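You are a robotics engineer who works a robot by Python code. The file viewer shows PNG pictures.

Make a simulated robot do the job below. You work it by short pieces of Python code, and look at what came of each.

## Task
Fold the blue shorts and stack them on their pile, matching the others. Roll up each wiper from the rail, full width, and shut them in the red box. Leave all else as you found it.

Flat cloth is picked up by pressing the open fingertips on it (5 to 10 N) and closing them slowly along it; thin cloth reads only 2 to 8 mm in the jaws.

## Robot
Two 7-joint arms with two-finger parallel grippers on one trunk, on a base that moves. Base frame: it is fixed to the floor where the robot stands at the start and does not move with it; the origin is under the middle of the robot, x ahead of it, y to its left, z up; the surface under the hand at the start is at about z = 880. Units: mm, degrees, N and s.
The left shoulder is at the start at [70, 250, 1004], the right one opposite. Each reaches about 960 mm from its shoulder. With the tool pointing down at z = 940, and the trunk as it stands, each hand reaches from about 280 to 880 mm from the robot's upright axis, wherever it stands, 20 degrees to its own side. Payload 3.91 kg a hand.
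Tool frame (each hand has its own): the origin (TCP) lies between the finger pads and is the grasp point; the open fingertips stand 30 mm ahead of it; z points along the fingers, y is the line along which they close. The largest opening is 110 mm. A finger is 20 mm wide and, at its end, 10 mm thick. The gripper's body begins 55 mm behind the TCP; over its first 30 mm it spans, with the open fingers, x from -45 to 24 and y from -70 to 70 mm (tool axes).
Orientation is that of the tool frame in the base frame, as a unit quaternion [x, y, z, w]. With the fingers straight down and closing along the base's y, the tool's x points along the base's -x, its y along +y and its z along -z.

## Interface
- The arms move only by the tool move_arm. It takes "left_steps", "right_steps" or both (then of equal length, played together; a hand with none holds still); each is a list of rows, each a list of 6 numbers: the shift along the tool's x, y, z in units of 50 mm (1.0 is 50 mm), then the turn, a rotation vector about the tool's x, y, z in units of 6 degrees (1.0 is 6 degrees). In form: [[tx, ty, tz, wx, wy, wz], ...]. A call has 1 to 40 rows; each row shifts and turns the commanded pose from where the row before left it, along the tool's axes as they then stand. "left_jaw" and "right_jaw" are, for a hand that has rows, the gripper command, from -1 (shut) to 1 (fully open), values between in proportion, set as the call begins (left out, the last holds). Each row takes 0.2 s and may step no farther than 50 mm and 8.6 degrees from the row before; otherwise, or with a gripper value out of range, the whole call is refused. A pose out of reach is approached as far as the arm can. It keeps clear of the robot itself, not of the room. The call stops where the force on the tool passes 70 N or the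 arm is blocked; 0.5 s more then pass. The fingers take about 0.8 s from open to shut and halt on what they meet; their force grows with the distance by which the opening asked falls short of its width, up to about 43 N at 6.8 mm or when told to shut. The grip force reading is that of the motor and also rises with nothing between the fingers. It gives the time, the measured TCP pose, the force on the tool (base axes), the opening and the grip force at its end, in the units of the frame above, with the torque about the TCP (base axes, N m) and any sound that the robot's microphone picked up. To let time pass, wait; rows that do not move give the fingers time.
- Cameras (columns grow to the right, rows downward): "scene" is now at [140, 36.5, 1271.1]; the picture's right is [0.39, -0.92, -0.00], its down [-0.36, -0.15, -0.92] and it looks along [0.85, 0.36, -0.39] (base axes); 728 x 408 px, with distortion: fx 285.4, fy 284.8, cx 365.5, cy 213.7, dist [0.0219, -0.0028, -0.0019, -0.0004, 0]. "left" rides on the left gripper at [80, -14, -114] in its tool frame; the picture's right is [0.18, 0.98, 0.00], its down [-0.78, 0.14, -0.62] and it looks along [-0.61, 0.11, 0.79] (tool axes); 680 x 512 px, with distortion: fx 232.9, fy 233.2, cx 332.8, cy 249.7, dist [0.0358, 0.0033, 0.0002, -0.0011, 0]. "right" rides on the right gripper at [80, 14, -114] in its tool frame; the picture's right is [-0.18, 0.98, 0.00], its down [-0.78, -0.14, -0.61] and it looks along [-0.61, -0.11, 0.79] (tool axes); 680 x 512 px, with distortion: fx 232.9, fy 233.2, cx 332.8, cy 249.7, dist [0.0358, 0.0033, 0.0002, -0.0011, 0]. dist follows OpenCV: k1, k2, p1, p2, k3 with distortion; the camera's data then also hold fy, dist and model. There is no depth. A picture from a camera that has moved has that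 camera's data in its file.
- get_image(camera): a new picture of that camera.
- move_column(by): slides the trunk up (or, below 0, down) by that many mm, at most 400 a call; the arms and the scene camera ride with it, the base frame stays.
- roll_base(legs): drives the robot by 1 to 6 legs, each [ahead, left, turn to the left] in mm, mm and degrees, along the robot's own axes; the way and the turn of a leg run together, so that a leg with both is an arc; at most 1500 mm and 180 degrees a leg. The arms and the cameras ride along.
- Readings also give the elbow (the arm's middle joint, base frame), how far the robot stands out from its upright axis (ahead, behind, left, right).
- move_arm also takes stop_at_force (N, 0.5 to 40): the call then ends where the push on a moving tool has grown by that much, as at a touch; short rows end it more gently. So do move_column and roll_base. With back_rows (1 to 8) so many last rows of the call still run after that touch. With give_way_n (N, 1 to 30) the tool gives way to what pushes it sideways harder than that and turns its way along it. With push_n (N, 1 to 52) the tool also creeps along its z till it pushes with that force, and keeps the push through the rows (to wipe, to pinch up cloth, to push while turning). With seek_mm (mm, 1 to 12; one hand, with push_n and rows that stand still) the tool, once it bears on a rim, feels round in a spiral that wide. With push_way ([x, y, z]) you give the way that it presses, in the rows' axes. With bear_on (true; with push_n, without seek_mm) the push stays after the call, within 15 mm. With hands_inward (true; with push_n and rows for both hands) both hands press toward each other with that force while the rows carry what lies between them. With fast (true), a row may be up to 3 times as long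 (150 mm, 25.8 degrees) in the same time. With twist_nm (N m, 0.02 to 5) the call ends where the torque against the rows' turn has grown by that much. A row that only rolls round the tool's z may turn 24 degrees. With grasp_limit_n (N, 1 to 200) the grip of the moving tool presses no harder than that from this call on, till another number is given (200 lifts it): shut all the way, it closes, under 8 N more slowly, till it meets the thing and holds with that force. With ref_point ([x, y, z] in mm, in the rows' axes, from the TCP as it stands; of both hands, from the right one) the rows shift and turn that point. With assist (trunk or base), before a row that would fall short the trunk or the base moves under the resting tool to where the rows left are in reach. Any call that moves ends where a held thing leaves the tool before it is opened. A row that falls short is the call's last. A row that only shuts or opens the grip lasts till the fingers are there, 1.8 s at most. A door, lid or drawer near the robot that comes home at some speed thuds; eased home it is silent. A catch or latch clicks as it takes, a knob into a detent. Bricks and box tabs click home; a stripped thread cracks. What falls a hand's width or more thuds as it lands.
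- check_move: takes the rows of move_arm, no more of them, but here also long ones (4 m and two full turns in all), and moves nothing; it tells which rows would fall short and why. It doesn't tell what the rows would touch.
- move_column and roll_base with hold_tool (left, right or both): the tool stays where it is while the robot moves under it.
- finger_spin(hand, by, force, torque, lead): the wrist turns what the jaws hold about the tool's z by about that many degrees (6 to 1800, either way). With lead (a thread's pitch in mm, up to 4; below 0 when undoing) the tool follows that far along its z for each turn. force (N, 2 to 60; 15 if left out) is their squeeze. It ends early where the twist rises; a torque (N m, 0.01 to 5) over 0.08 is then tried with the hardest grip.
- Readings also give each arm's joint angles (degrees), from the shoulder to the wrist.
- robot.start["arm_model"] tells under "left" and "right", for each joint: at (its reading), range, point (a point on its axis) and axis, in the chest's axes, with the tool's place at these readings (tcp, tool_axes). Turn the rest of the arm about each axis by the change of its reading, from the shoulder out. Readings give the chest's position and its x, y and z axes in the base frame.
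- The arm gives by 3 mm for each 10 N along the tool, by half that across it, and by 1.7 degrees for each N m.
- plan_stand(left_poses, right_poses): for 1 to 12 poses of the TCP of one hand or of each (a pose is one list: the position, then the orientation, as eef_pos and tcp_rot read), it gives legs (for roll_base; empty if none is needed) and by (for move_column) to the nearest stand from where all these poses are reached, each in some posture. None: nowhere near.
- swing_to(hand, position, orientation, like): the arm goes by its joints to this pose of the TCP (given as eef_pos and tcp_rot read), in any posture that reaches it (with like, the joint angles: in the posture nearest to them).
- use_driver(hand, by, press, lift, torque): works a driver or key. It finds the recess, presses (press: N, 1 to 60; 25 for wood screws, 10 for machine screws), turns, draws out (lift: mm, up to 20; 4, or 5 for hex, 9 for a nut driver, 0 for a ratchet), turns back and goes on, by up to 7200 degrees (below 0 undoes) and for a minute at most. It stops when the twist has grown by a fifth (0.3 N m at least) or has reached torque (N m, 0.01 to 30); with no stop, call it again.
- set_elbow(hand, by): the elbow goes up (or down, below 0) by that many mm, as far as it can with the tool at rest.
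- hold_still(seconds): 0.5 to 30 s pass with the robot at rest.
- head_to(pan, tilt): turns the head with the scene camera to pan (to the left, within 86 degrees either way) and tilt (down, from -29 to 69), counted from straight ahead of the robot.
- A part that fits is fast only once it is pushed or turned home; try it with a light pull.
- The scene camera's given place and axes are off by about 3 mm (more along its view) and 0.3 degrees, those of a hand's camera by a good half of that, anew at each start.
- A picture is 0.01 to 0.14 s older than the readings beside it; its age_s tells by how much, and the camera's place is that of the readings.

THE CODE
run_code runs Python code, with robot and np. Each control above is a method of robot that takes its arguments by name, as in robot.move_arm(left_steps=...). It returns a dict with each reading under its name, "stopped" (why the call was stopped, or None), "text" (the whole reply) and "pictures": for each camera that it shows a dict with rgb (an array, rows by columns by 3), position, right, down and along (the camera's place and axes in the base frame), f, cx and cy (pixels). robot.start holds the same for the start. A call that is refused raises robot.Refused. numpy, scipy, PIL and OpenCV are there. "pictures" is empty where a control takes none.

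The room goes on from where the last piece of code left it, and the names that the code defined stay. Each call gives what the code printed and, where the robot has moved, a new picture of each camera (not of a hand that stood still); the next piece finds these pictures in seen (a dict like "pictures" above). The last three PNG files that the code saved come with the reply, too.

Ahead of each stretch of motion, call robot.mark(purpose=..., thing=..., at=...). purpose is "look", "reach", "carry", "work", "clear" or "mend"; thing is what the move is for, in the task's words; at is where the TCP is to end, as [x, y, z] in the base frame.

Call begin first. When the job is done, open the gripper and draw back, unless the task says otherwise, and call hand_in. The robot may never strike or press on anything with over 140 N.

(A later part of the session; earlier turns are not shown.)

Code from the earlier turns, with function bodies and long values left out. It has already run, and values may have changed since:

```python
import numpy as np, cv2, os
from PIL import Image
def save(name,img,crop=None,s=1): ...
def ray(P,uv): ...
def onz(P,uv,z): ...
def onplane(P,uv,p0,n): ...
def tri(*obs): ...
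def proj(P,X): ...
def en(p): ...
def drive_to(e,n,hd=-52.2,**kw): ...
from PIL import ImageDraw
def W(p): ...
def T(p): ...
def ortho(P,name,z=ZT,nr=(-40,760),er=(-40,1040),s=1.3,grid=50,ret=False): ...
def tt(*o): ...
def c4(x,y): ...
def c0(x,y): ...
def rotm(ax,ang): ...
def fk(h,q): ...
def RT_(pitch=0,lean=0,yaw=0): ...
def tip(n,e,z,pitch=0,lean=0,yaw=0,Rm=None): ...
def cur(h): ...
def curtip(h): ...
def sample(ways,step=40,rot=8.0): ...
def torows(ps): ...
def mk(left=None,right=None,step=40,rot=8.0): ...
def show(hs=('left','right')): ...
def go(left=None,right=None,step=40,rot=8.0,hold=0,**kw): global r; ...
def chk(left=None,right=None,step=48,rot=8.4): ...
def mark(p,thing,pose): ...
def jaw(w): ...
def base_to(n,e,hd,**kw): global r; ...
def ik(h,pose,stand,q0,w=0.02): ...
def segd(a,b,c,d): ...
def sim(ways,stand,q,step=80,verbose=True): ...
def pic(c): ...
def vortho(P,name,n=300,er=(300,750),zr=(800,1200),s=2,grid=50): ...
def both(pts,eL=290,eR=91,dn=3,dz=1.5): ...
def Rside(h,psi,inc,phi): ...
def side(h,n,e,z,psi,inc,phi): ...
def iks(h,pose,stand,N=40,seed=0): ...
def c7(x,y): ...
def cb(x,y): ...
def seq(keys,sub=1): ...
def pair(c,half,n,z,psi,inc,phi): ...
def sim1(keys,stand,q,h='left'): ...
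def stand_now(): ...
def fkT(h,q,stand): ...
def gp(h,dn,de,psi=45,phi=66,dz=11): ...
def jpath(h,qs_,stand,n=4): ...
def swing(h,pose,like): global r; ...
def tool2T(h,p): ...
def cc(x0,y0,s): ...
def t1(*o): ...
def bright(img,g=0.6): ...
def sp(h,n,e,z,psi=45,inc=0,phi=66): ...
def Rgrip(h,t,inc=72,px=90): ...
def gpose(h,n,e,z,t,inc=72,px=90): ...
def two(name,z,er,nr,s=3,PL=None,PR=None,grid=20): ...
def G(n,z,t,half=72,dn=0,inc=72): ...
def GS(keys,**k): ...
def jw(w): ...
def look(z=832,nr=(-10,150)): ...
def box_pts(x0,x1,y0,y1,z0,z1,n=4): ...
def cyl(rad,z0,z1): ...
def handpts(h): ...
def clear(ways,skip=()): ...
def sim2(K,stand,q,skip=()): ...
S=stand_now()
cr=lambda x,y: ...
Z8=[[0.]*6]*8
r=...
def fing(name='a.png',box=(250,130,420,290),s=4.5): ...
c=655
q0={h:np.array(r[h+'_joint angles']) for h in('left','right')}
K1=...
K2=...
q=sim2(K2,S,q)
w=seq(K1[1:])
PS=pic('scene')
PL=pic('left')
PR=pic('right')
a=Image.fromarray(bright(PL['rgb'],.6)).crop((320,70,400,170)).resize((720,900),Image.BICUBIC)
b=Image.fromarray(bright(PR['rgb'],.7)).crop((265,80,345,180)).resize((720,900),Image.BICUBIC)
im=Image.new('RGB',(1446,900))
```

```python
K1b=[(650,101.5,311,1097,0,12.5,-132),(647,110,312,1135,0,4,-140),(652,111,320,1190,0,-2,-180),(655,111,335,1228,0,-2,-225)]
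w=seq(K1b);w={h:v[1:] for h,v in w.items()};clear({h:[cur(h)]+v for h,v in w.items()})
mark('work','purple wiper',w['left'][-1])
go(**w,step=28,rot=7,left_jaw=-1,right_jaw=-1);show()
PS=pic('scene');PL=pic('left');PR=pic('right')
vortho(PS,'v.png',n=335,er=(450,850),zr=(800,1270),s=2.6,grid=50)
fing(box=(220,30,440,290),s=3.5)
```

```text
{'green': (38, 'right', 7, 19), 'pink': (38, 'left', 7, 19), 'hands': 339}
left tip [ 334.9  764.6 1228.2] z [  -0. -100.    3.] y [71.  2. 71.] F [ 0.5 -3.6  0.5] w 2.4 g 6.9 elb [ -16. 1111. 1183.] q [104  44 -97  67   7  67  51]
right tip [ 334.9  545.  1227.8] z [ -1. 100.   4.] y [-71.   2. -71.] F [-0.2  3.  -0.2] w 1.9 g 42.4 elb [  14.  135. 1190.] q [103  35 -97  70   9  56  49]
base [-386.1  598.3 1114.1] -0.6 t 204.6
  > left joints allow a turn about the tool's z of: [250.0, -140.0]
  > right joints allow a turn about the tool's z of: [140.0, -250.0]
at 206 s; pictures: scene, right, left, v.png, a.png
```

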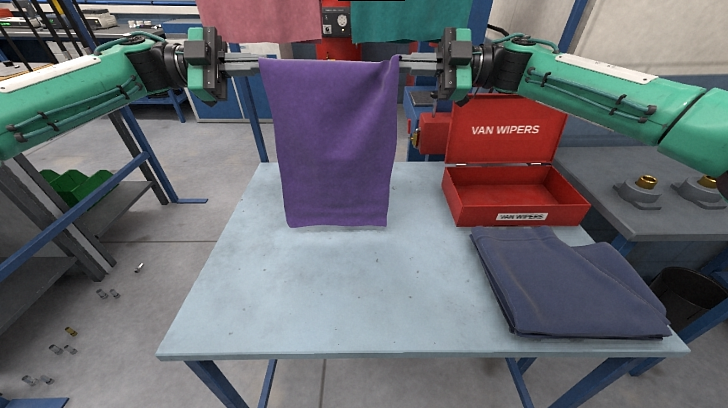

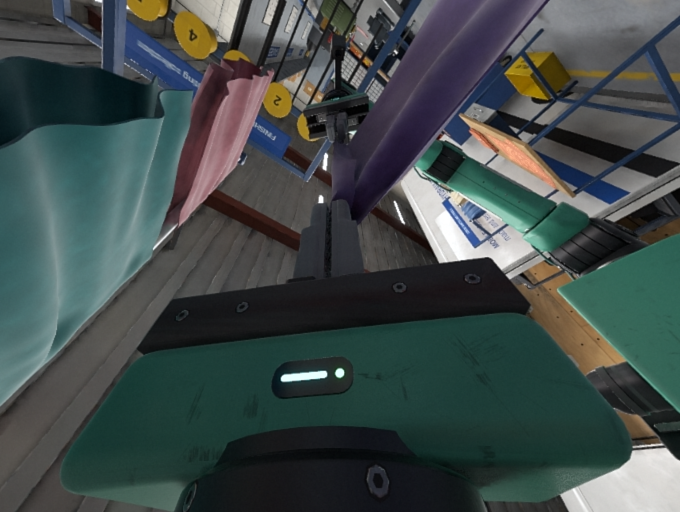

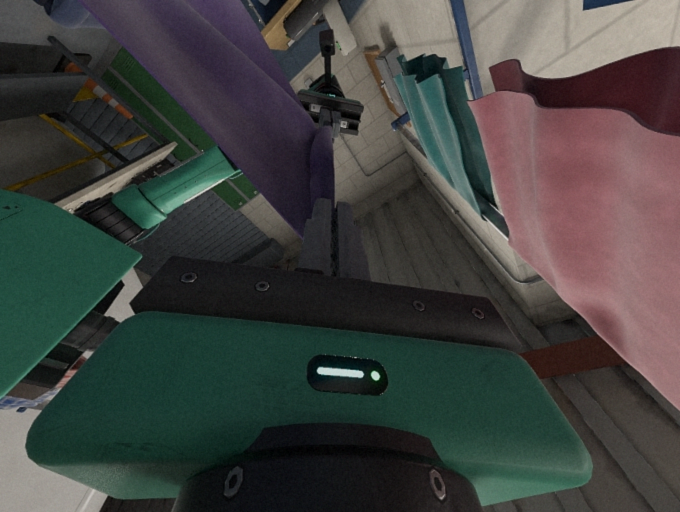

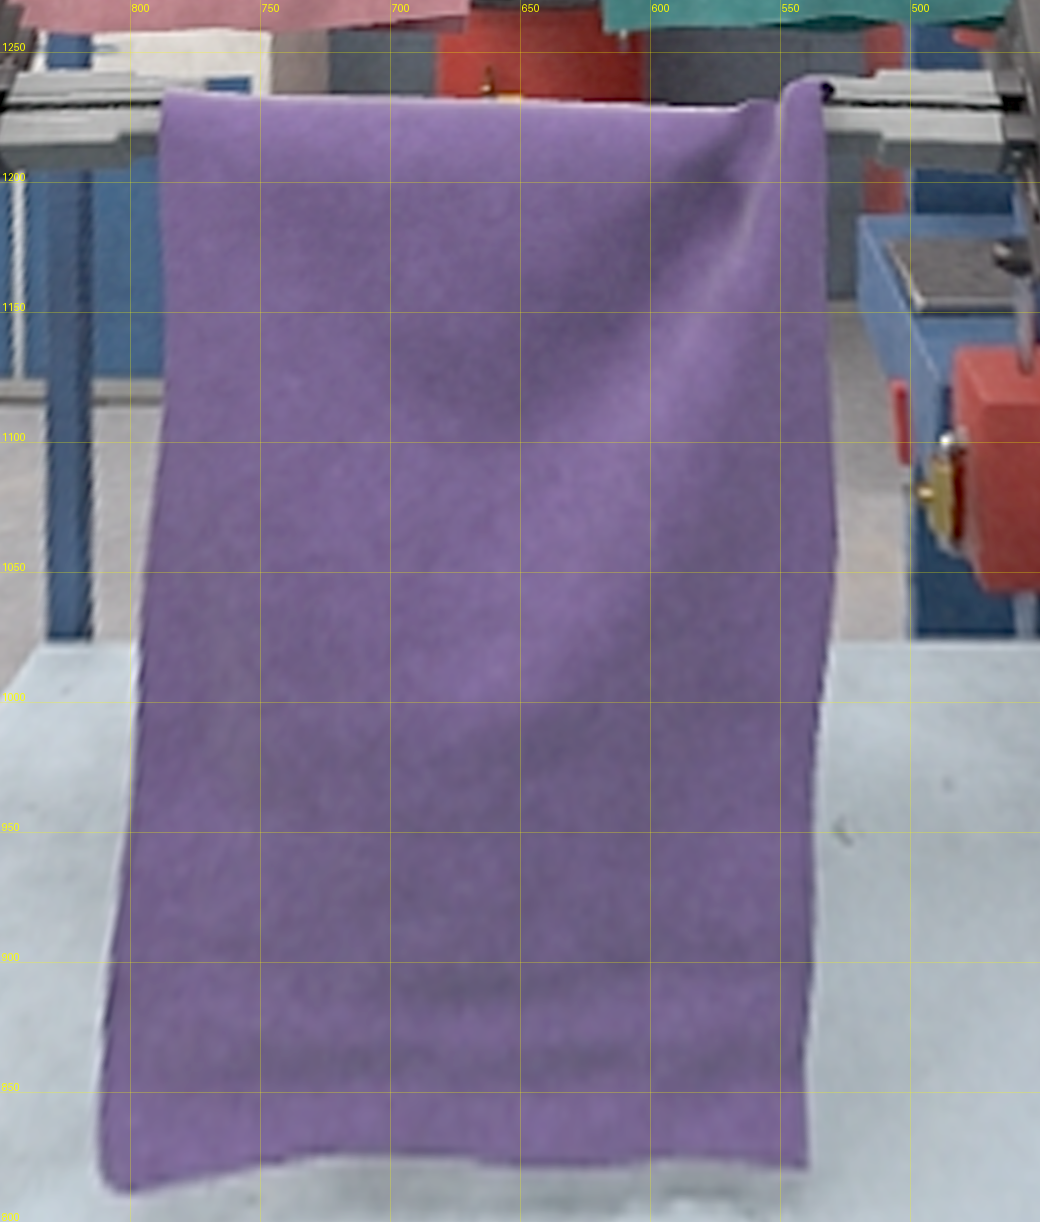

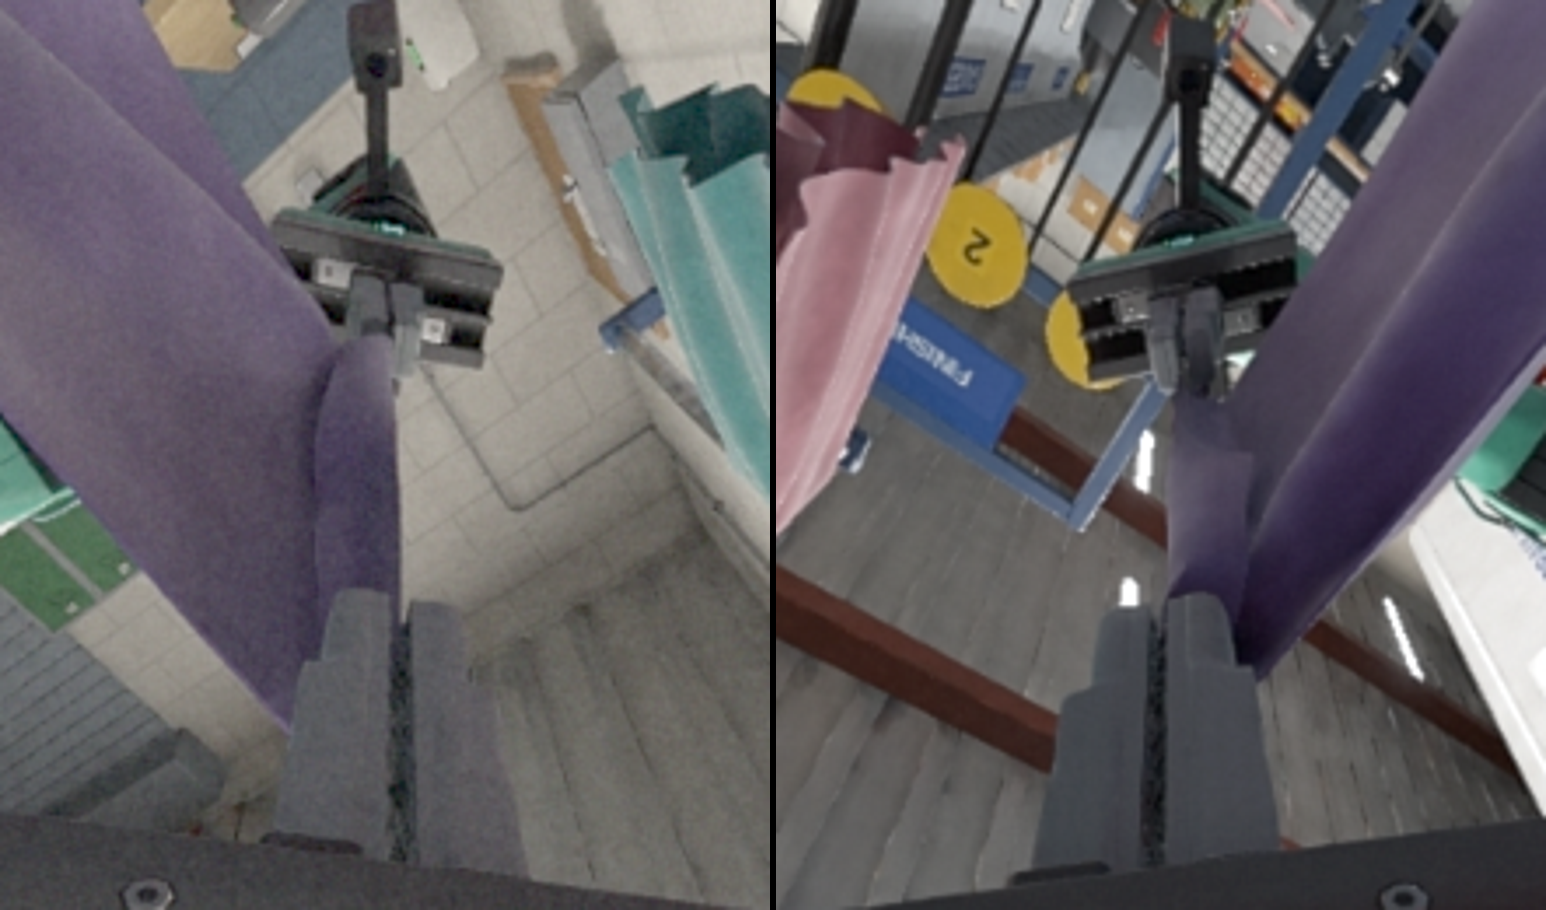

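```python
q0={h:np.array(r[h+'_joint angles']) for h in('left','right')}
K2=[(655,110,335,1228,0,-2,-225),(655,110,345,1224,0,-2,-275),(655,110,385,1210,0,-2,-315),(655,110,408,1194,0,-2,-328),(655,110,392,1178,0,0,-331),(655,110,345,1156,0,2,-336),(655,110,200,1010,0,6,-348),(655,110,92,897,0,18,-358),(655,109,50,848,0,33,-366)]
q=sim2(K2,S,q0)
w=seq(K2);w={h:v[1:] for h,v in w.items()};chk(**w)
```

```text
(345, 1224, 0, -2, -275) err 0.0 clear 1000000000 ('left', array([ 108,   41, -108,   63,   16,   70,   95]), array([  -8., 1096., 1204.]))
    (385, 1210, 0, -2, -315) err 0.0 clear 1000000000 ('left', array([ 107,   34, -115,   50,   23,   77,  133]), array([  21., 1053., 1208.]))
    (408, 1194, 0, -2, -328) err 0.0 clear 1000000000 ('left', array([ 104,   29, -116,   41,   25,   81,  145]), array([  40., 1025., 1195.]))
    (392, 1178, 0, 0, -331) err 0.0 clear 1000000000 ('left', array([ 106,   33, -118,   49,   24,   78,  146]), array([  27., 1046., 1201.]))
    (345, 1156, 0, 2, -336) err 0.0 clear 1000000000 ('left', array([ 110,   40, -121,   65,   22,   70,  147]), array([  -7., 1090., 1213.]))
    (200, 1010, 0, 6, -348) err 0.0 clear 1000000000 ('left', array([ 109,   57, -129,   98,   18,   54,  143]), array([ -84., 1172., 1180.]))
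    (92, 897, 0, 18, -358) err 0.0 clear 1000000000 ('left', array([ 111,   63, -142,  115,    9,   39,  146]), array([-120., 1196., 1172.]))
    (50, 848, 0, 33, -366) err 1.2 clear 1000000000 ('left', array([ 115,   62, -147,  123,  -14,   26,  172]), array([-123., 1196., 1182.]))
{'green': (7, 'right', 18, 53), 'pink': (7, 'left', 18, 53), 'table': (13, 'left', 52, 53), 'pile': (26, 'right', 49, 53), 'hands': 297}
every row is in reach
at 206 s; pictures: scene
```

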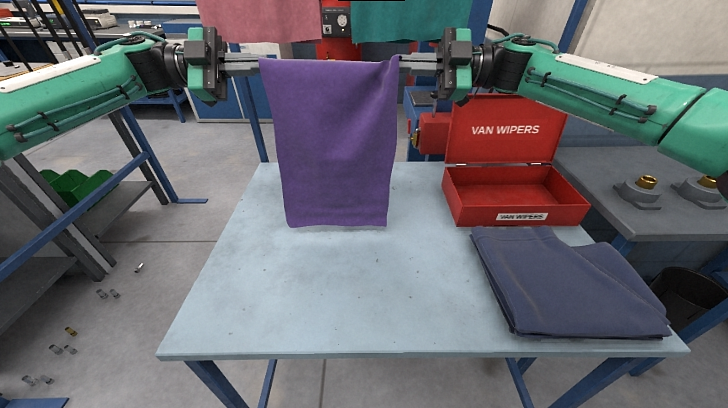

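```python
PR=pic('right');PS=pic('scene')
im=Image.fromarray(bright(PR['rgb'],.7)).resize((1360,1024),Image.BICUBIC);d=ImageDraw.Draw(im)
for X in([-120,1200,1180],[-120,1300,1180],[-120,1300,0],[-120,1500,0],[300,1500,0],[300,1300,0]):
    u=proj(PR,np.array([W(X)]))[0]*2;d.ellipse([u[0]-5,u[1]-5,u[0]+5,u[1]+5],outline=(255,0,0),width=2);d.text((u[0]+6,u[1]),str(X),fill=(255,0,0))
im.save('a.png')
for uv in((180,205),(205,201),(105,275),(60,300)): print(uv,T(onz(PS,uv,0)).round())
for z in(400,600,800,1000): print(z,[T(onz(PS,uv,z)).round() for uv in((145,157),(70,218),(2,275))])
```

```text
(180, 205) [1471. 1982.    0.]
(205, 201) [1520. 1817.    0.]
(105, 275) [ 819. 2092.    0.]
(60, 300) [ 657. 2213.    0.]
400 [array([1480., 2047.,  400.]), array([ 862., 2059.,  400.]), array([ 511., 2055.,  400.])]
600 [array([1119., 1744.,  600.]), array([ 631., 1753.,  600.]), array([ 353., 1750.,  600.])]
800 [array([ 759., 1440.,  800.]), array([ 399., 1447.,  800.]), array([ 195., 1445.,  800.])]
1000 [array([ 398., 1137., 1000.]), array([ 168., 1141., 1000.]), array([  38., 1140., 1000.])]
at 206 s; pictures: a.png
```

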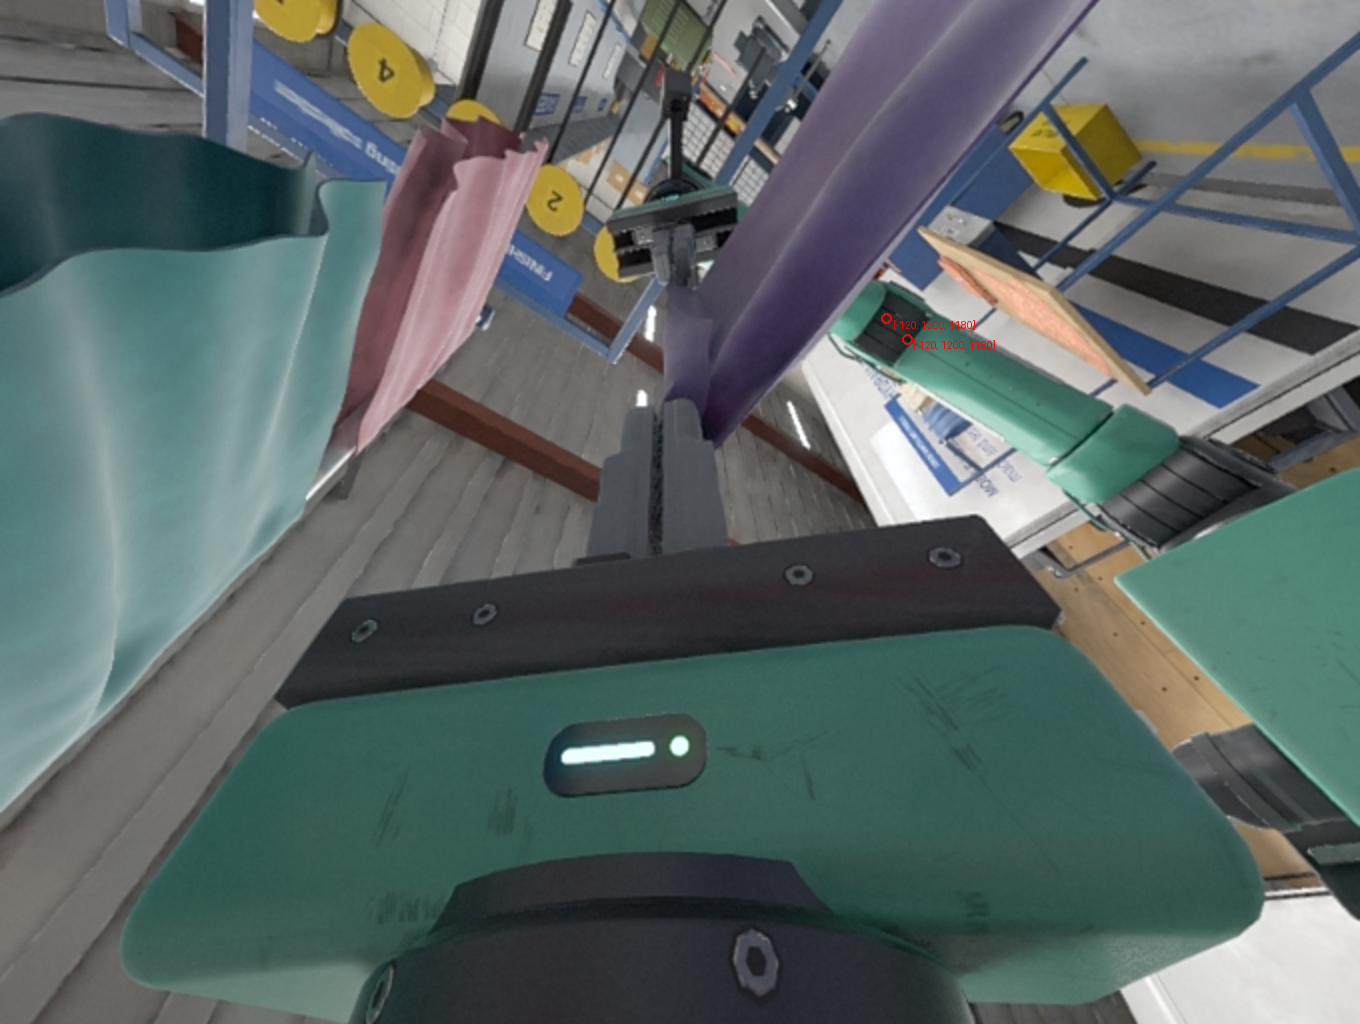

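```python
w=seq(K2[:6]);w={h:v[1:] for h,v in w.items()}
mark('work','purple wiper',w['left'][-1])
go(**w,step=25,rot=7);show()
PS=pic('scene')
save('b.png',bright(PS['rgb']),(230,40,480,260),4.5)
fing(box=(220,30,440,290),s=3.5)
```

```text
left tip [ 345.2  764.9 1155.7] z [   0. -100.   -3.] y [ 41.   3. -91.] F [ 0.5 -2.6  1.5] w 2.4 g 6.4 elb [ -11. 1093. 1218.] q [ 111   40 -122   66   23   70  147]
right tip [ 344.9  544.2 1155.7] z [  1. 100.  -3.] y [-41.   3.  91.] F [0.  2.1 0.1] w 1.9 g 43.0 elb [  15.  155. 1229.] q [ 111   31 -121   69   28   60  144]
base [-386.1  598.3 1114.3] -0.6 t 210.4
  > left joints allow a turn about the tool's z of: [350.0, -30.0]
  > right joints allow a turn about the tool's z of: [40.0, -360.0]
at 211 s; pictures: scene, right, left, b.png, a.png
```

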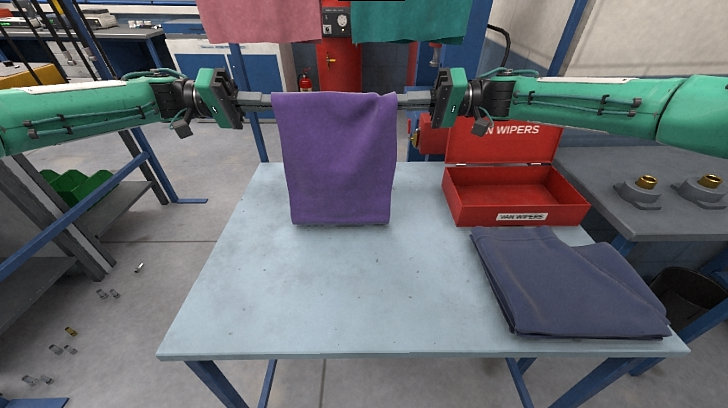

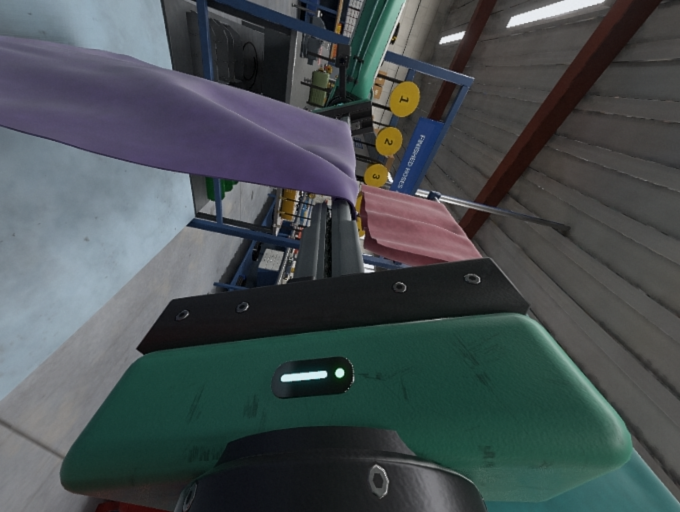

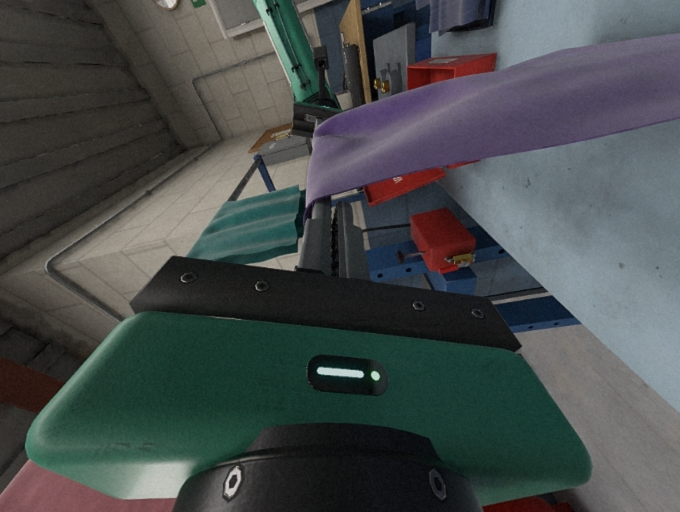

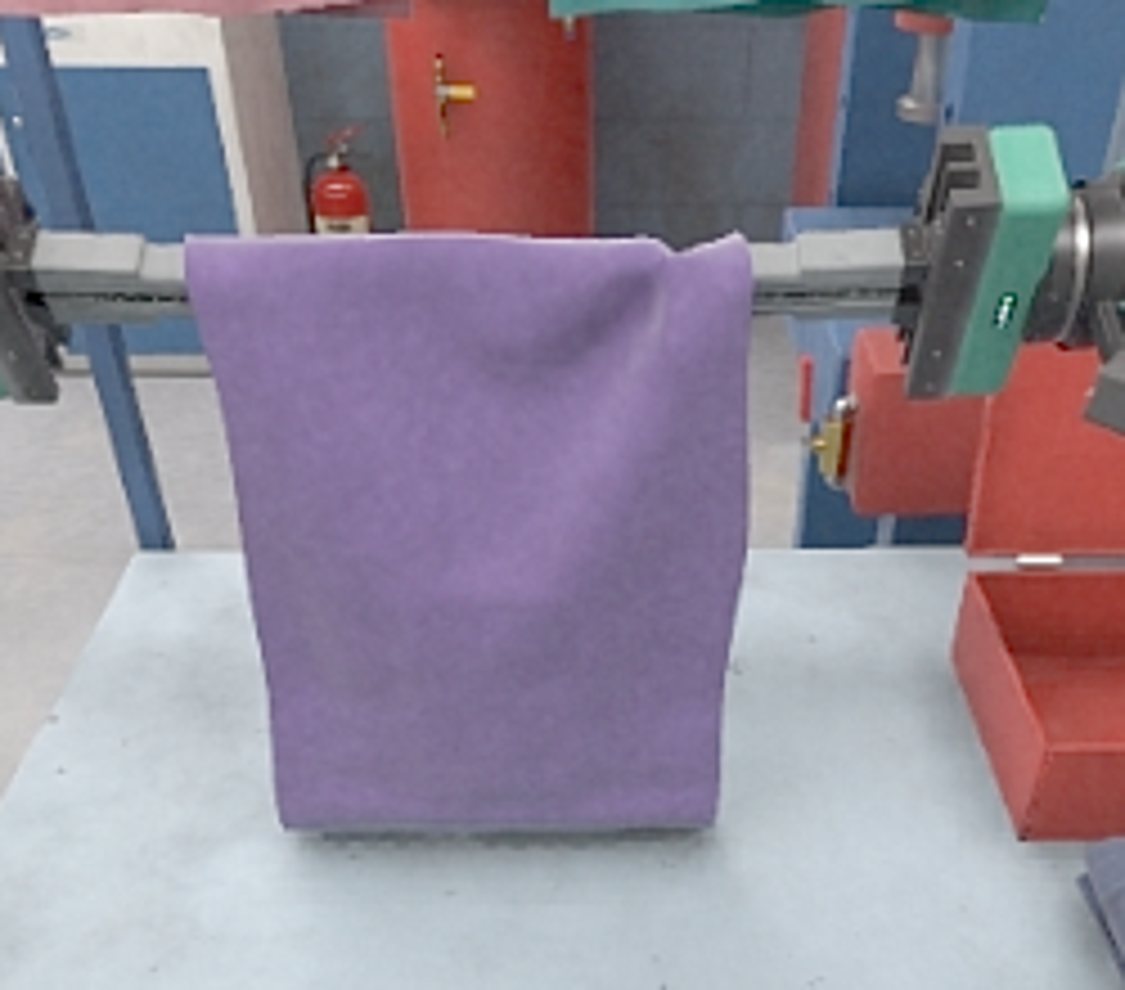

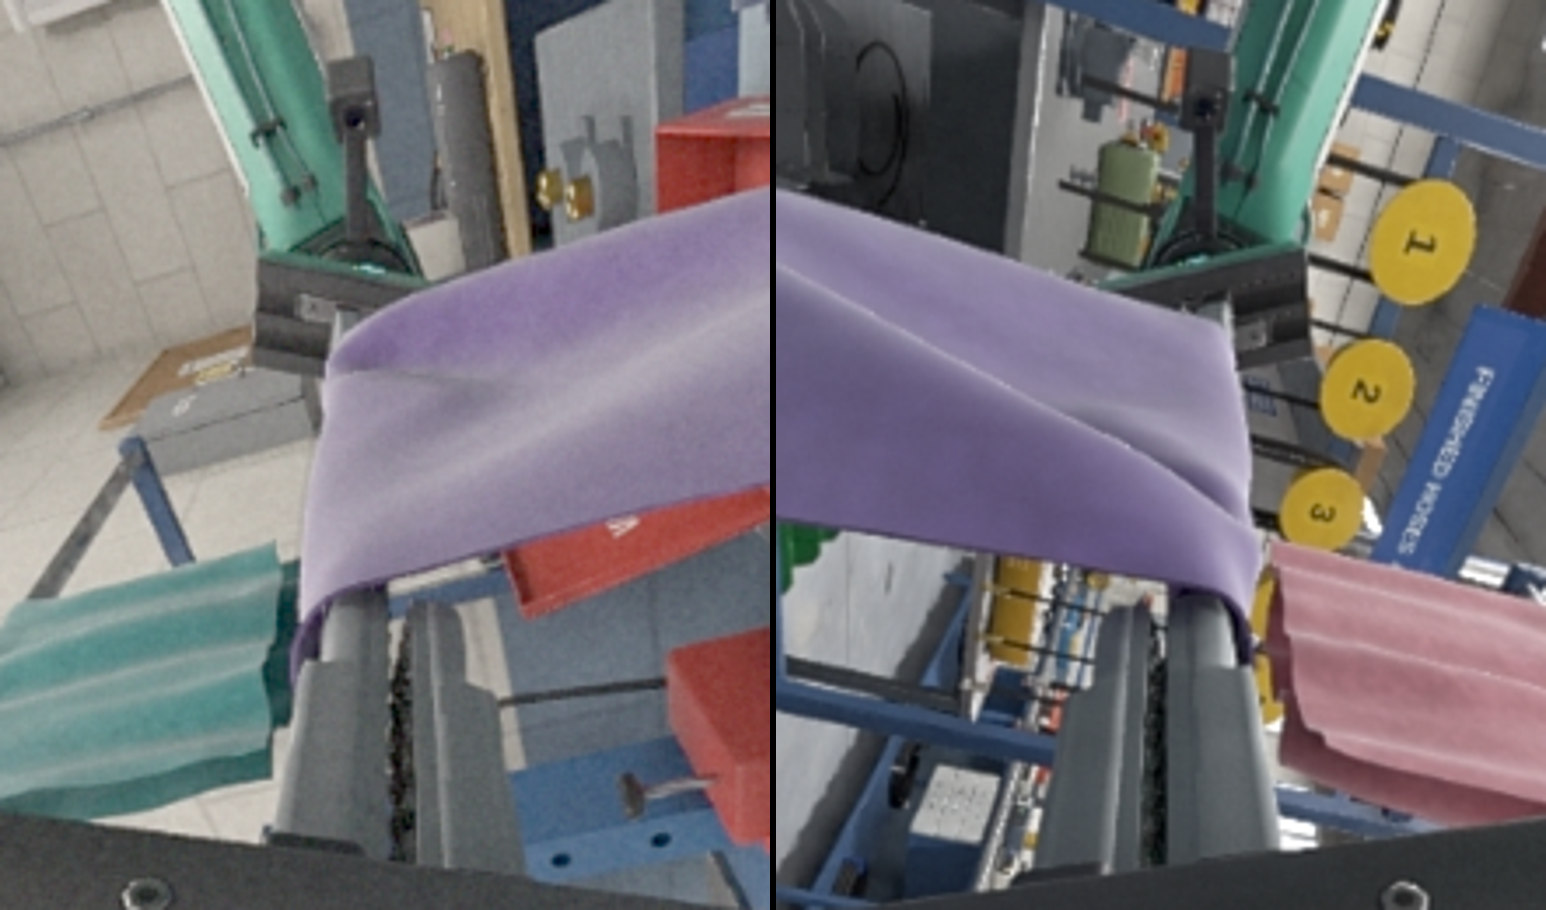

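```python
w=seq(K2[5:]);w={h:v[1:] for h,v in w.items()}
mark('work','purple wiper',w['left'][-1])
go(**w,step=25,rot=6);show()
PS=pic('scene')
save('b.png',bright(PS['rgb']),(230,180,460,380),5)
fing(box=(200,30,460,290),s=3)
```

```text
left tip [ 50.9 764.3 846.6] z [ -0. -84. -54.] y [-10.  54. -84.] F [ 0.3 -0.5  1.5] w 2.4 g 5.9 elb [-126. 1198. 1181.] q [ 115   62 -147  124  -14   26  172]
right tip [ 50.1 544.9 848.8] z [ -0.  84. -54.] y [11. 54. 83.] F [-0.2  0.7 -0.1] w 1.9 g 42.9 elb [ -26.   91. 1214.] q [ 112   41 -144  125   28   12  142]
base [-386.1  598.3 1113.3] -0.6 t 215.2
  > left joints allow a turn about the tool's z of: [360.0, 0.0]
  > right joints allow a turn about the tool's z of: [40.0, -360.0]
at 215 s; pictures: scene, right, left, b.png, a.png
```

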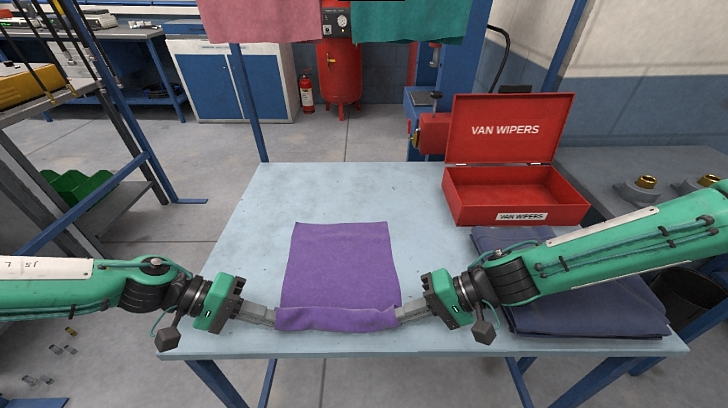

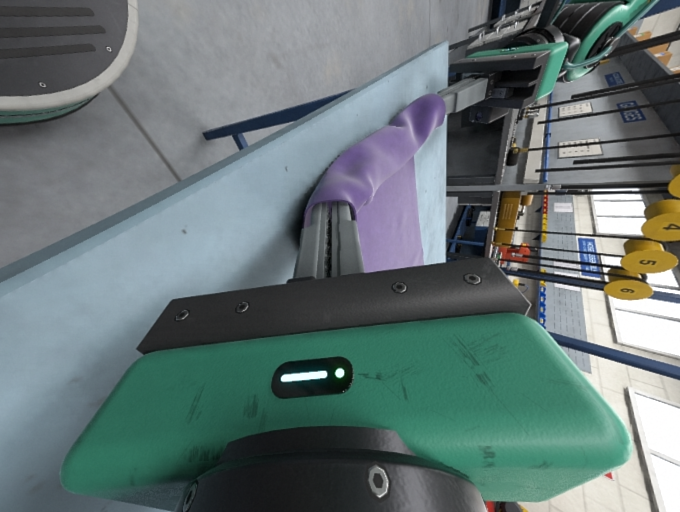

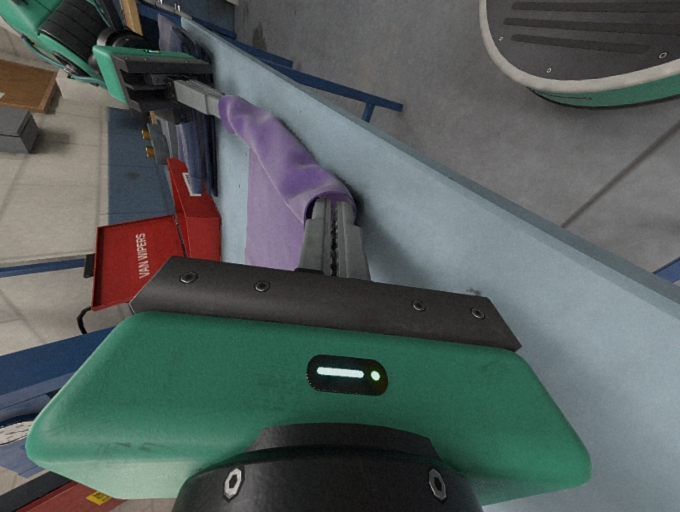

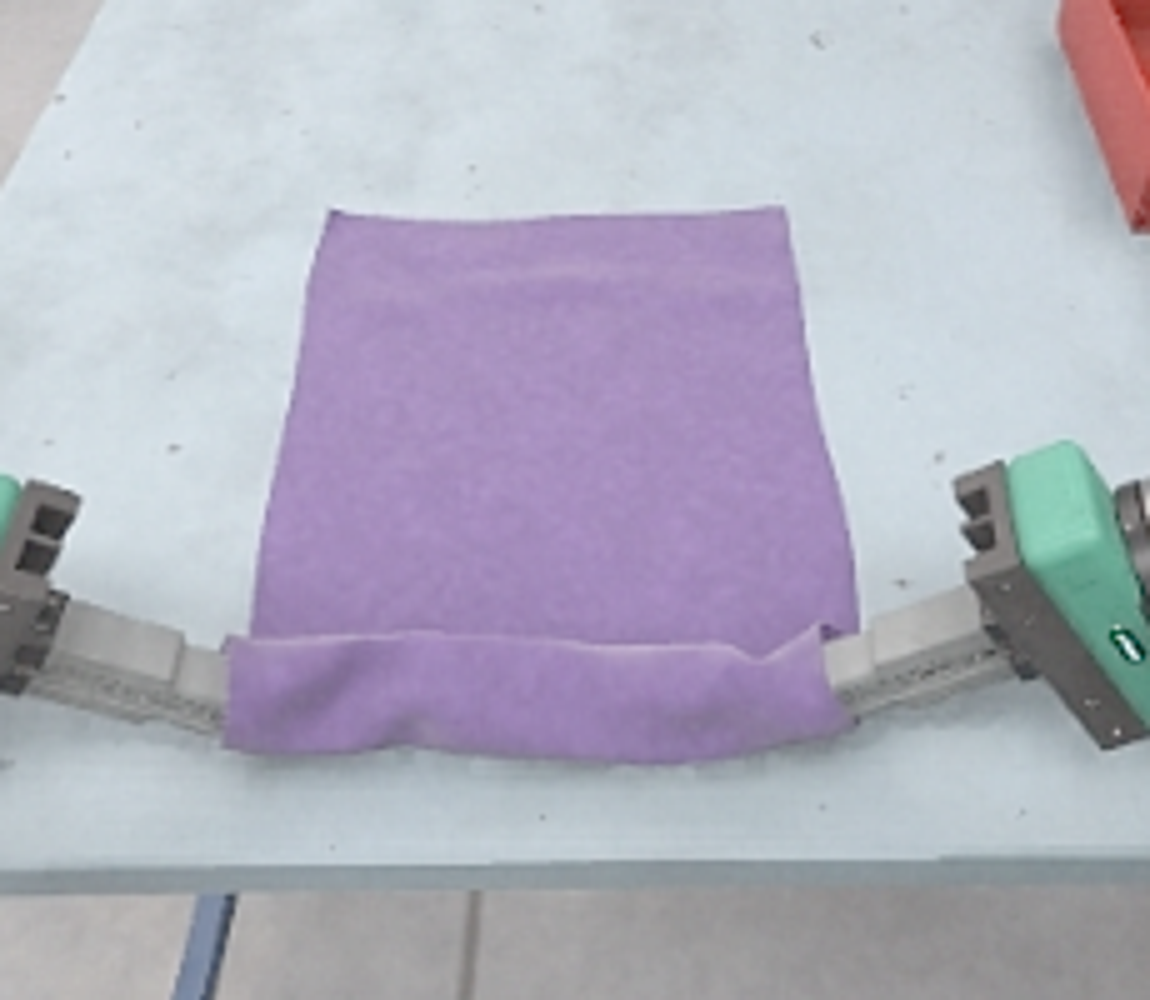

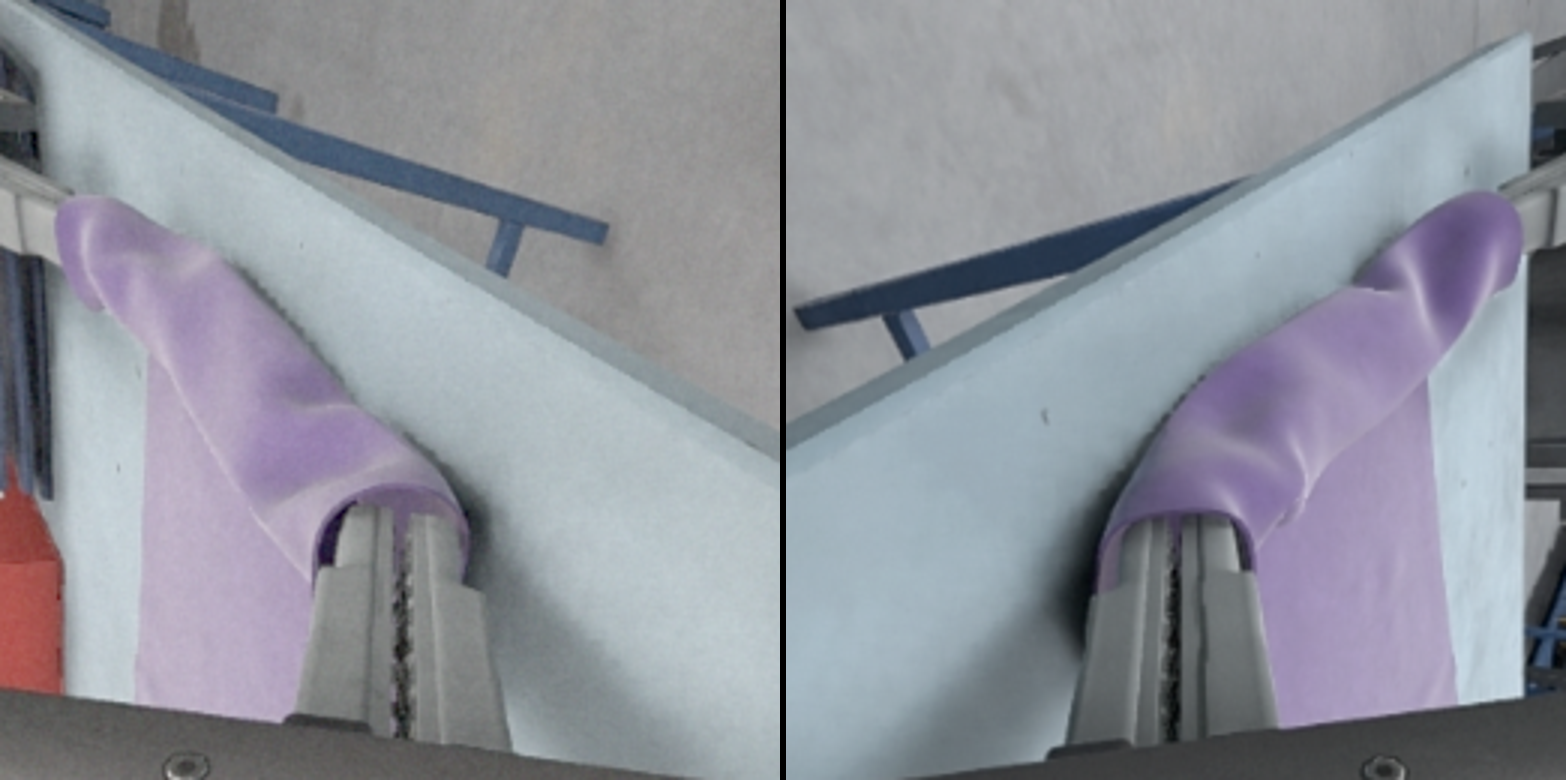

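```python
q0={h:np.array(r[h+'_joint angles']) for h in('left','right')}
def ep(h,n,e,z,al=26):
    """fingers pointing ahead and down by al, camera on top; n,z = lower edge of the fingertip"""
    a=np.radians(al);return sp(h,n+10*np.sin(a),e,z+10*np.cos(a),90,al,-90)
def EP(n,z,al=26,half=78,dn=0,dz=0): return dict(left=ep('left',n+dn,c+half,z+dz,al),right=ep('right',n-dn,c-half,z-dz,al))
def ES(keys,**k):
    ps=[EP(*a,**k) for a in keys];return {h:[p[h] for p in ps] for h in('left','right')}
print(np.round(EP(50,845)['left'][1],2))
KR=[(655,109,50,848,0,33,-366),(655,127,50,853,0,33,-358),(655,145,52,870,0,36,-342),(655,140,55,895,10,42,-300),(655,120,55,905,45,42,-210),(655,90,50,890,80,32,-115),(655,80,45,875,90,26,-90)]
for bn in(-380,-450,-520):
  for ce in(600,655):
    S2=(bn,ce,0,1114.)
    print('base',bn,ce)
    q=sim(seq(KR[:3]),S,q0,verbose=False)
    q=sim(seq(KR[2:]),S2,q)
    q=sim(ES([(40,860),(40,840),(140,826)]),S2,q)
    q=sim(ES([(140,826),(420,826)]),S2,q)
clear(seq(KR));clear(ES([(40,860),(40,840),(140,826),(420,826)]))
```

```text
[[ 0.4 -0.   0.9]
 [ 0.  -1.  -0. ]
 [ 0.9  0.  -0.4]]
base -380 600
err 57.1 clear -15 ('left', array([  97,   14, -137,  144, -164,  113,  142]), array([  76.,  934., 1152.])) ('right', array([  95,    3, -124,  138, -153,  115,  140]), array([  86.,  348., 1141.]))
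err 25.7 clear -15 ('left', array([ 108,   13, -147,  134, -164,   90,  147]), array([  64.,  929., 1223.])) ('right', array([  97,    7, -130,  125, -159,   97,  136]), array([  83.,  314., 1153.]))
err 6.8 clear -1 ('left', array([ 106,   12, -147,   88, -161,   48,  135]), array([  69.,  923., 1208.])) ('right', array([  97,    7, -130,   80, -155,   56,  119]), array([  84.,  314., 1150.]))
base -380 655
err 41.3 clear 5 ('left', array([  94,   12, -128,  144, -161,  115,  138]), array([  81.,  969., 1134.])) ('right', array([  95,   11, -128,  144, -161,  115,  138]), array([  81.,  341., 1135.]))
err 0.0 clear 6 ('left', array([ 100,   14, -136,  130, -164,   95,  138]), array([  75.,  985., 1171.])) ('right', array([ 100,   14, -136,  130, -164,   95,  138]), array([  75.,  323., 1169.]))
err 0.0 clear 6 ('left', array([ 100,   12, -135,   85, -158,   53,  123]), array([  77.,  974., 1170.])) ('right', array([ 100,   12, -135,   85, -158,   53,  123]), array([  77.,  335., 1169.]))
base -450 600
err 7.6 clear 10 ('left', array([ 114,   13, -147,  141, -163,   92,  150]), array([ -18.,  927., 1258.])) ('right', array([ 129,  -23, -146,  132,   42,  -76,   -7]), array([ -92.,  516., 1332.]))
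err 6.3 clear -1 ('left', array([ 110,   15, -147,  124, -164,   78,  143]), array([ -13.,  943., 1234.])) ('right', array([ 114,   -7, -147,  116,   30,  -75,  -26]), array([ -16.,  412., 1261.]))
err 6.2 clear 0 ('left', array([ 102,    9, -147,   72, -157,   37,  130]), array([   8.,  899., 1181.])) ('right', array([ 100,   -4, -147,   63,   36,  -39,  -55]), array([  11.,  389., 1167.]))
base -450 655
err 0.1 clear 10 ('left', array([ 101,   16, -130,  137, -161,  100,  134]), array([  -0., 1002., 1178.])) ('right', array([ 100,   17, -129,  137, -162,  101,  133]), array([  -1.,  302., 1170.]))
err 0.0 clear 6 ('left', array([ 102,   16, -136,  121, -164,   83,  134]), array([  -1., 1001., 1182.])) ('right', array([ 102,   16, -135,  121, -164,   83,  133]), array([  -1.,  308., 1180.]))
err 0.0 clear 6 ('left', array([  96,    8, -135,   68, -154,   42,  117]), array([  13.,  947., 1146.])) ('right', array([  96,    8, -135,   68, -154,   42,  117]), array([  13.,  362., 1145.]))
base -520 600
err 4.0 clear 10 ('left', array([ 114,   19, -145,  132, -164,   81,  141]), array([ -97.,  966., 1256.])) ('right', array([ 123,  -12, -147,  123,   36,  -73,  -20]), array([-120.,  442., 1316.]))
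err 5.5 clear 0 ('left', array([ 110,   16, -147,  113, -164,   68,  140]), array([ -83.,  946., 1233.])) ('right', array([ 112,   -4, -147,  106,   29,  -67,  -33]), array([ -78.,  386., 1248.]))
err 3.8 clear 2 ('left', array([  95,    4, -147,   50, -147,   25,  119]), array([ -54.,  864., 1135.])) ('right', array([  91,   -8, -146,   38,   49,  -28,  -74]), array([ -59.,  417., 1105.]))
base -520 655
err 0.1 clear 10 ('left', array([ 110,   13, -138,  128, -158,   85,  139]), array([ -81.,  982., 1239.])) ('right', array([ 110,   13, -138,  128, -158,   85,  139]), array([ -80.,  329., 1238.]))
err 0.0 clear 6 ('left', array([ 106,   12, -140,  110, -161,   71,  136]), array([ -71.,  977., 1210.])) ('right', array([ 106,   12, -140,  110, -161,   71,  136]), array([ -71.,  333., 1209.]))
err 0.0 clear 6 ('left', array([  92,    0, -142,   46, -141,   28,  110]), array([ -53.,  889., 1117.])) ('right', array([  92,    0, -142,   46, -141,   28,  110]), array([ -53.,  420., 1116.]))
{'table': (13, 'left', 0, 42), 'pile': (20, 'right', 3, 42), 'hands': 33}
{'table': (11, 'left', 8, 29), 'hands': 12}
at 215 s; pictures: none, as the robot has not moved
```

```python
for S2 in(S,(-450,655,0,1114.)):
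  print(S2)
  for qi in([80,30,-95,120,0,-80,-40],[60,20,-70,120,-20,-70,-30],[100,30,-120,125,10,-80,-30]):
    q={h:np.array(qi,float) for h in('left','right')}
    for k in((30,870),(40,840),(140,826),(280,826),(420,826)):
        out=[]
        for h in q:
            q[h],er,pts=ik(h,EP(*k)[h],S2,q[h]);out+=[round(er,1),q[h].round().astype(int),pts[3].round()]
        print('  ',k,*out)
    print()
```

```text
(np.float64(-379.5201378090797), np.float64(599.7923932473446), np.float64(-0.5959705526819761), np.float64(1114.1))
   (30, 870) 37.9 [  46   34  -91  144  -24 -115  -97] [ -62. 1051.  876.] 0.0 [  98   -1 -125  139   30 -115  -36] [  82.  367. 1158.]
   (40, 840) 16.7 [  35   38  -83  144  -27 -104 -101] [-119. 1080.  850.] 0.0 [  95   -1 -129  136   27 -113  -35] [  83.  370. 1141.]
   (140, 826) 0.0 [  41   42  -75  134  -13  -90 -101] [-100. 1097.  882.] 0.0 [ 100    5 -132  125   23  -95  -41] [  80.  327. 1170.]
   (280, 826) 0.0 [  49   37  -71  114   -3  -75 -104] [ -55. 1074.  905.] 0.0 [ 102    8 -133  106   22  -74  -50] [  76.  305. 1182.]
   (420, 826) 0.0 [  57   29  -69   89    4  -60 -110] [  -4. 1023.  926.] 0.0 [  98    5 -133   80   26  -54  -59] [  81.  324. 1160.]

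   (30, 870) 37.9 [  36   33  -82  144  -29 -111 -106] [-104. 1049.  837.] 0.0 [  33   15  -80  139  -30 -115 -115] [-97. 263. 790.]
   (40, 840) 16.7 [  27   37  -75  144  -30 -100 -108] [-154. 1074.  823.] 0.0 [  32   18  -81  136  -31 -110 -112] [-109.  245.  788.]
   (140, 826) 0.0 [  33   40  -67  134  -15  -88 -107] [-126. 1087.  852.] 0.0 [  36   20  -73  125  -20  -97 -110] [-84. 228. 811.]
   (280, 826) 0.0 [  42   35  -63  114   -5  -75 -111] [ -73. 1062.  873.] 0.0 [  44   18  -66  106  -11  -81 -112] [-40. 240. 845.]
   (420, 826) 0.0 [  52   27  -61   89    2  -60 -116] [ -16. 1011.  898.] 0.0 [  53   12  -63   80   -4  -64 -115] [  7. 282. 887.]

   (30, 870) 38.0 [ 101    6 -140  144   24 -115  -28] [  84.  877. 1175.] 0.0 [  98   -1 -125  139   30 -115  -36] [  82.  368. 1158.]
   (40, 840) 16.8 [  95   15 -141  144   11 -114  -36] [  81.  933. 1133.] 0.0 [  95   -1 -129  136   27 -113  -35] [  83.  370. 1141.]
   (140, 826) 0.0 [ 103   21 -143  134   10  -92  -41] [  62.  978. 1185.] 0.0 [ 100    5 -132  125   23  -95  -41] [  80.  327. 1170.]
   (280, 826) 0.0 [ 106   22 -141  114   13  -70  -46] [  56.  983. 1203.] 0.0 [ 102    8 -133  106   22  -74  -50] [  76.  305. 1182.]
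   (420, 826) 0.0 [ 103   17 -140   89   18  -50  -52] [  70.  951. 1187.] 0.0 [  98    5 -133   80   26  -54  -59] [  81.  324. 1160.]

(-450, 655, 0, 1114.0)
   (30, 870) 0.0 [  85   25 -115  138    9 -107  -64] [ -16. 1058. 1075.] 0.0 [  85   25 -115  138   10 -107  -64] [ -15.  252. 1075.]
   (40, 840) 0.0 [  83   25 -118  135    6 -104  -63] [ -18. 1058. 1061.] 0.0 [  83   25 -118  135    6 -104  -63] [ -17.  252. 1060.]
   (140, 826) 0.0 [  85   27 -117  121    8  -88  -66] [ -22. 1072. 1078.] 0.0 [  85   27 -117  121    8  -88  -66] [ -21.  238. 1078.]
   (280, 826) 0.0 [  87   24 -115   99   13  -68  -72] [ -13. 1053. 1090.] 0.0 [  87   24 -115   99   13  -68  -72] [ -12.  257. 1089.]
   (420, 826) 0.0 [  86   15 -113   68   20  -48  -80] [   6.  991. 1080.] 0.0 [  86   15 -113   68   20  -48  -80] [   6.  319. 1080.]

   (30, 870) 0.0 [  70   30 -102  138    1 -108  -79] [ -48. 1085.  992.] 0.0 [  70   29 -102  138    1 -108  -79] [-47. 226. 991.]
   (40, 840) 0.0 [  69   30 -104  135   -3 -105  -78] [ -54. 1088.  981.] 0.0 [  69   30 -105  135   -3 -105  -78] [-53. 222. 981.]
   (140, 826) 0.0 [  71   32 -102  121    2  -89  -80] [ -52. 1097. 1001.] 0.0 [  72   31 -102  121    2  -89  -80] [ -51.  213. 1000.]
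   (280, 826) 0.0 [ 75  28 -99  99   8 -70 -85] [ -33. 1072. 1020.] 0.0 [ 75  28 -99  99   8 -70 -85] [ -32.  237. 1019.]
   (420, 826) 0.0 [ 77  17 -97  68  14 -50 -92] [  -6. 1005. 1027.] 0.0 [ 77  17 -97  68  14 -50 -92] [  -6.  305. 1026.]

   (30, 870) 0.0 [ 101   15 -130  138   20 -102  -44] [   1.  994. 1181.] 0.0 [ 101   15 -130  138   20 -102  -44] [   1.  316. 1180.]
   (40, 840) 0.0 [  99   14 -133  135   16 -100  -43] [   5.  990. 1161.] 0.0 [  99   14 -133  135   17 -100  -43] [   5.  320. 1160.]
   (140, 826) 0.0 [ 101   17 -134  121   15  -84  -48] [  -1. 1009. 1173.] 0.0 [ 101   17 -134  121   16  -84  -48] [  -1.  301. 1173.]
   (280, 826) 0.0 [ 100   16 -133   99   18  -63  -55] [   1. 1000. 1173.] 0.0 [ 100   16 -133   99   19  -63  -55] [   1.  309. 1173.]
   (420, 826) 0.0 [  96    9 -133   68   26  -43  -64] [  13.  952. 1141.] 0.0 [  96    9 -133   68   26  -43  -65] [  13.  358. 1140.]
at 215 s; pictures: none, as the robot has not moved
```

```python
KR=[(655,109,50,848,0,33,-366),(655,122,50,850,0,33,-362),(655,138,51,858,0,34,-352),(655,150,54,885,0,36,-325)]
w=seq(KR);clear(w);w={h:v[1:] for h,v in w.items()};chk(**w)
mark('clear','purple wiper',w['left'][-1])
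r=robot.move_arm(left_steps=Z8[:2],right_steps=Z8[:2],**jw(7));print(r['left_grip_width'],r['right_grip_width'],r['time_s'],r['stopped'])
go(**w,step=8,rot=5);show()
PS=pic('scene')
save('b.png',bright(PS['rgb']),(240,200,440,370),5.5)
fing(box=(180,0,480,290),s=2.6)
```

```text
{'table': (13, 'left', 0, 9), 'pile': (18, 'right', 3, 9), 'hands': 280}
every row is in reach
6.8 6.2 216.7 None
left tip [ 53. 805. 886.] z [ -0. -81. -59.] y [ 57.  48. -66.] F [ 0.3 -0.5  1.3] w 6.8 g 0.0 elb [-195. 1231. 1142.] q [ 109   75 -129  124  -41   40  159]
right tip [ 53.8 505.2 885. ] z [ -0.  81. -59.] y [-57.  48.  67.] F [-0.2  0.  -0.1] w 6.2 g 0.1 elb [ -69.   61. 1244.] q [ 121   47 -146  127   -2   17  132]
base [-386.1  598.3 1114.2] -0.6 t 219.7
  > left joints allow a turn about the tool's z of: [340.0, -20.0]
  > right joints allow a turn about the tool's z of: [40.0, -360.0]
at 220 s; pictures: scene, right, left, b.png, a.png
```

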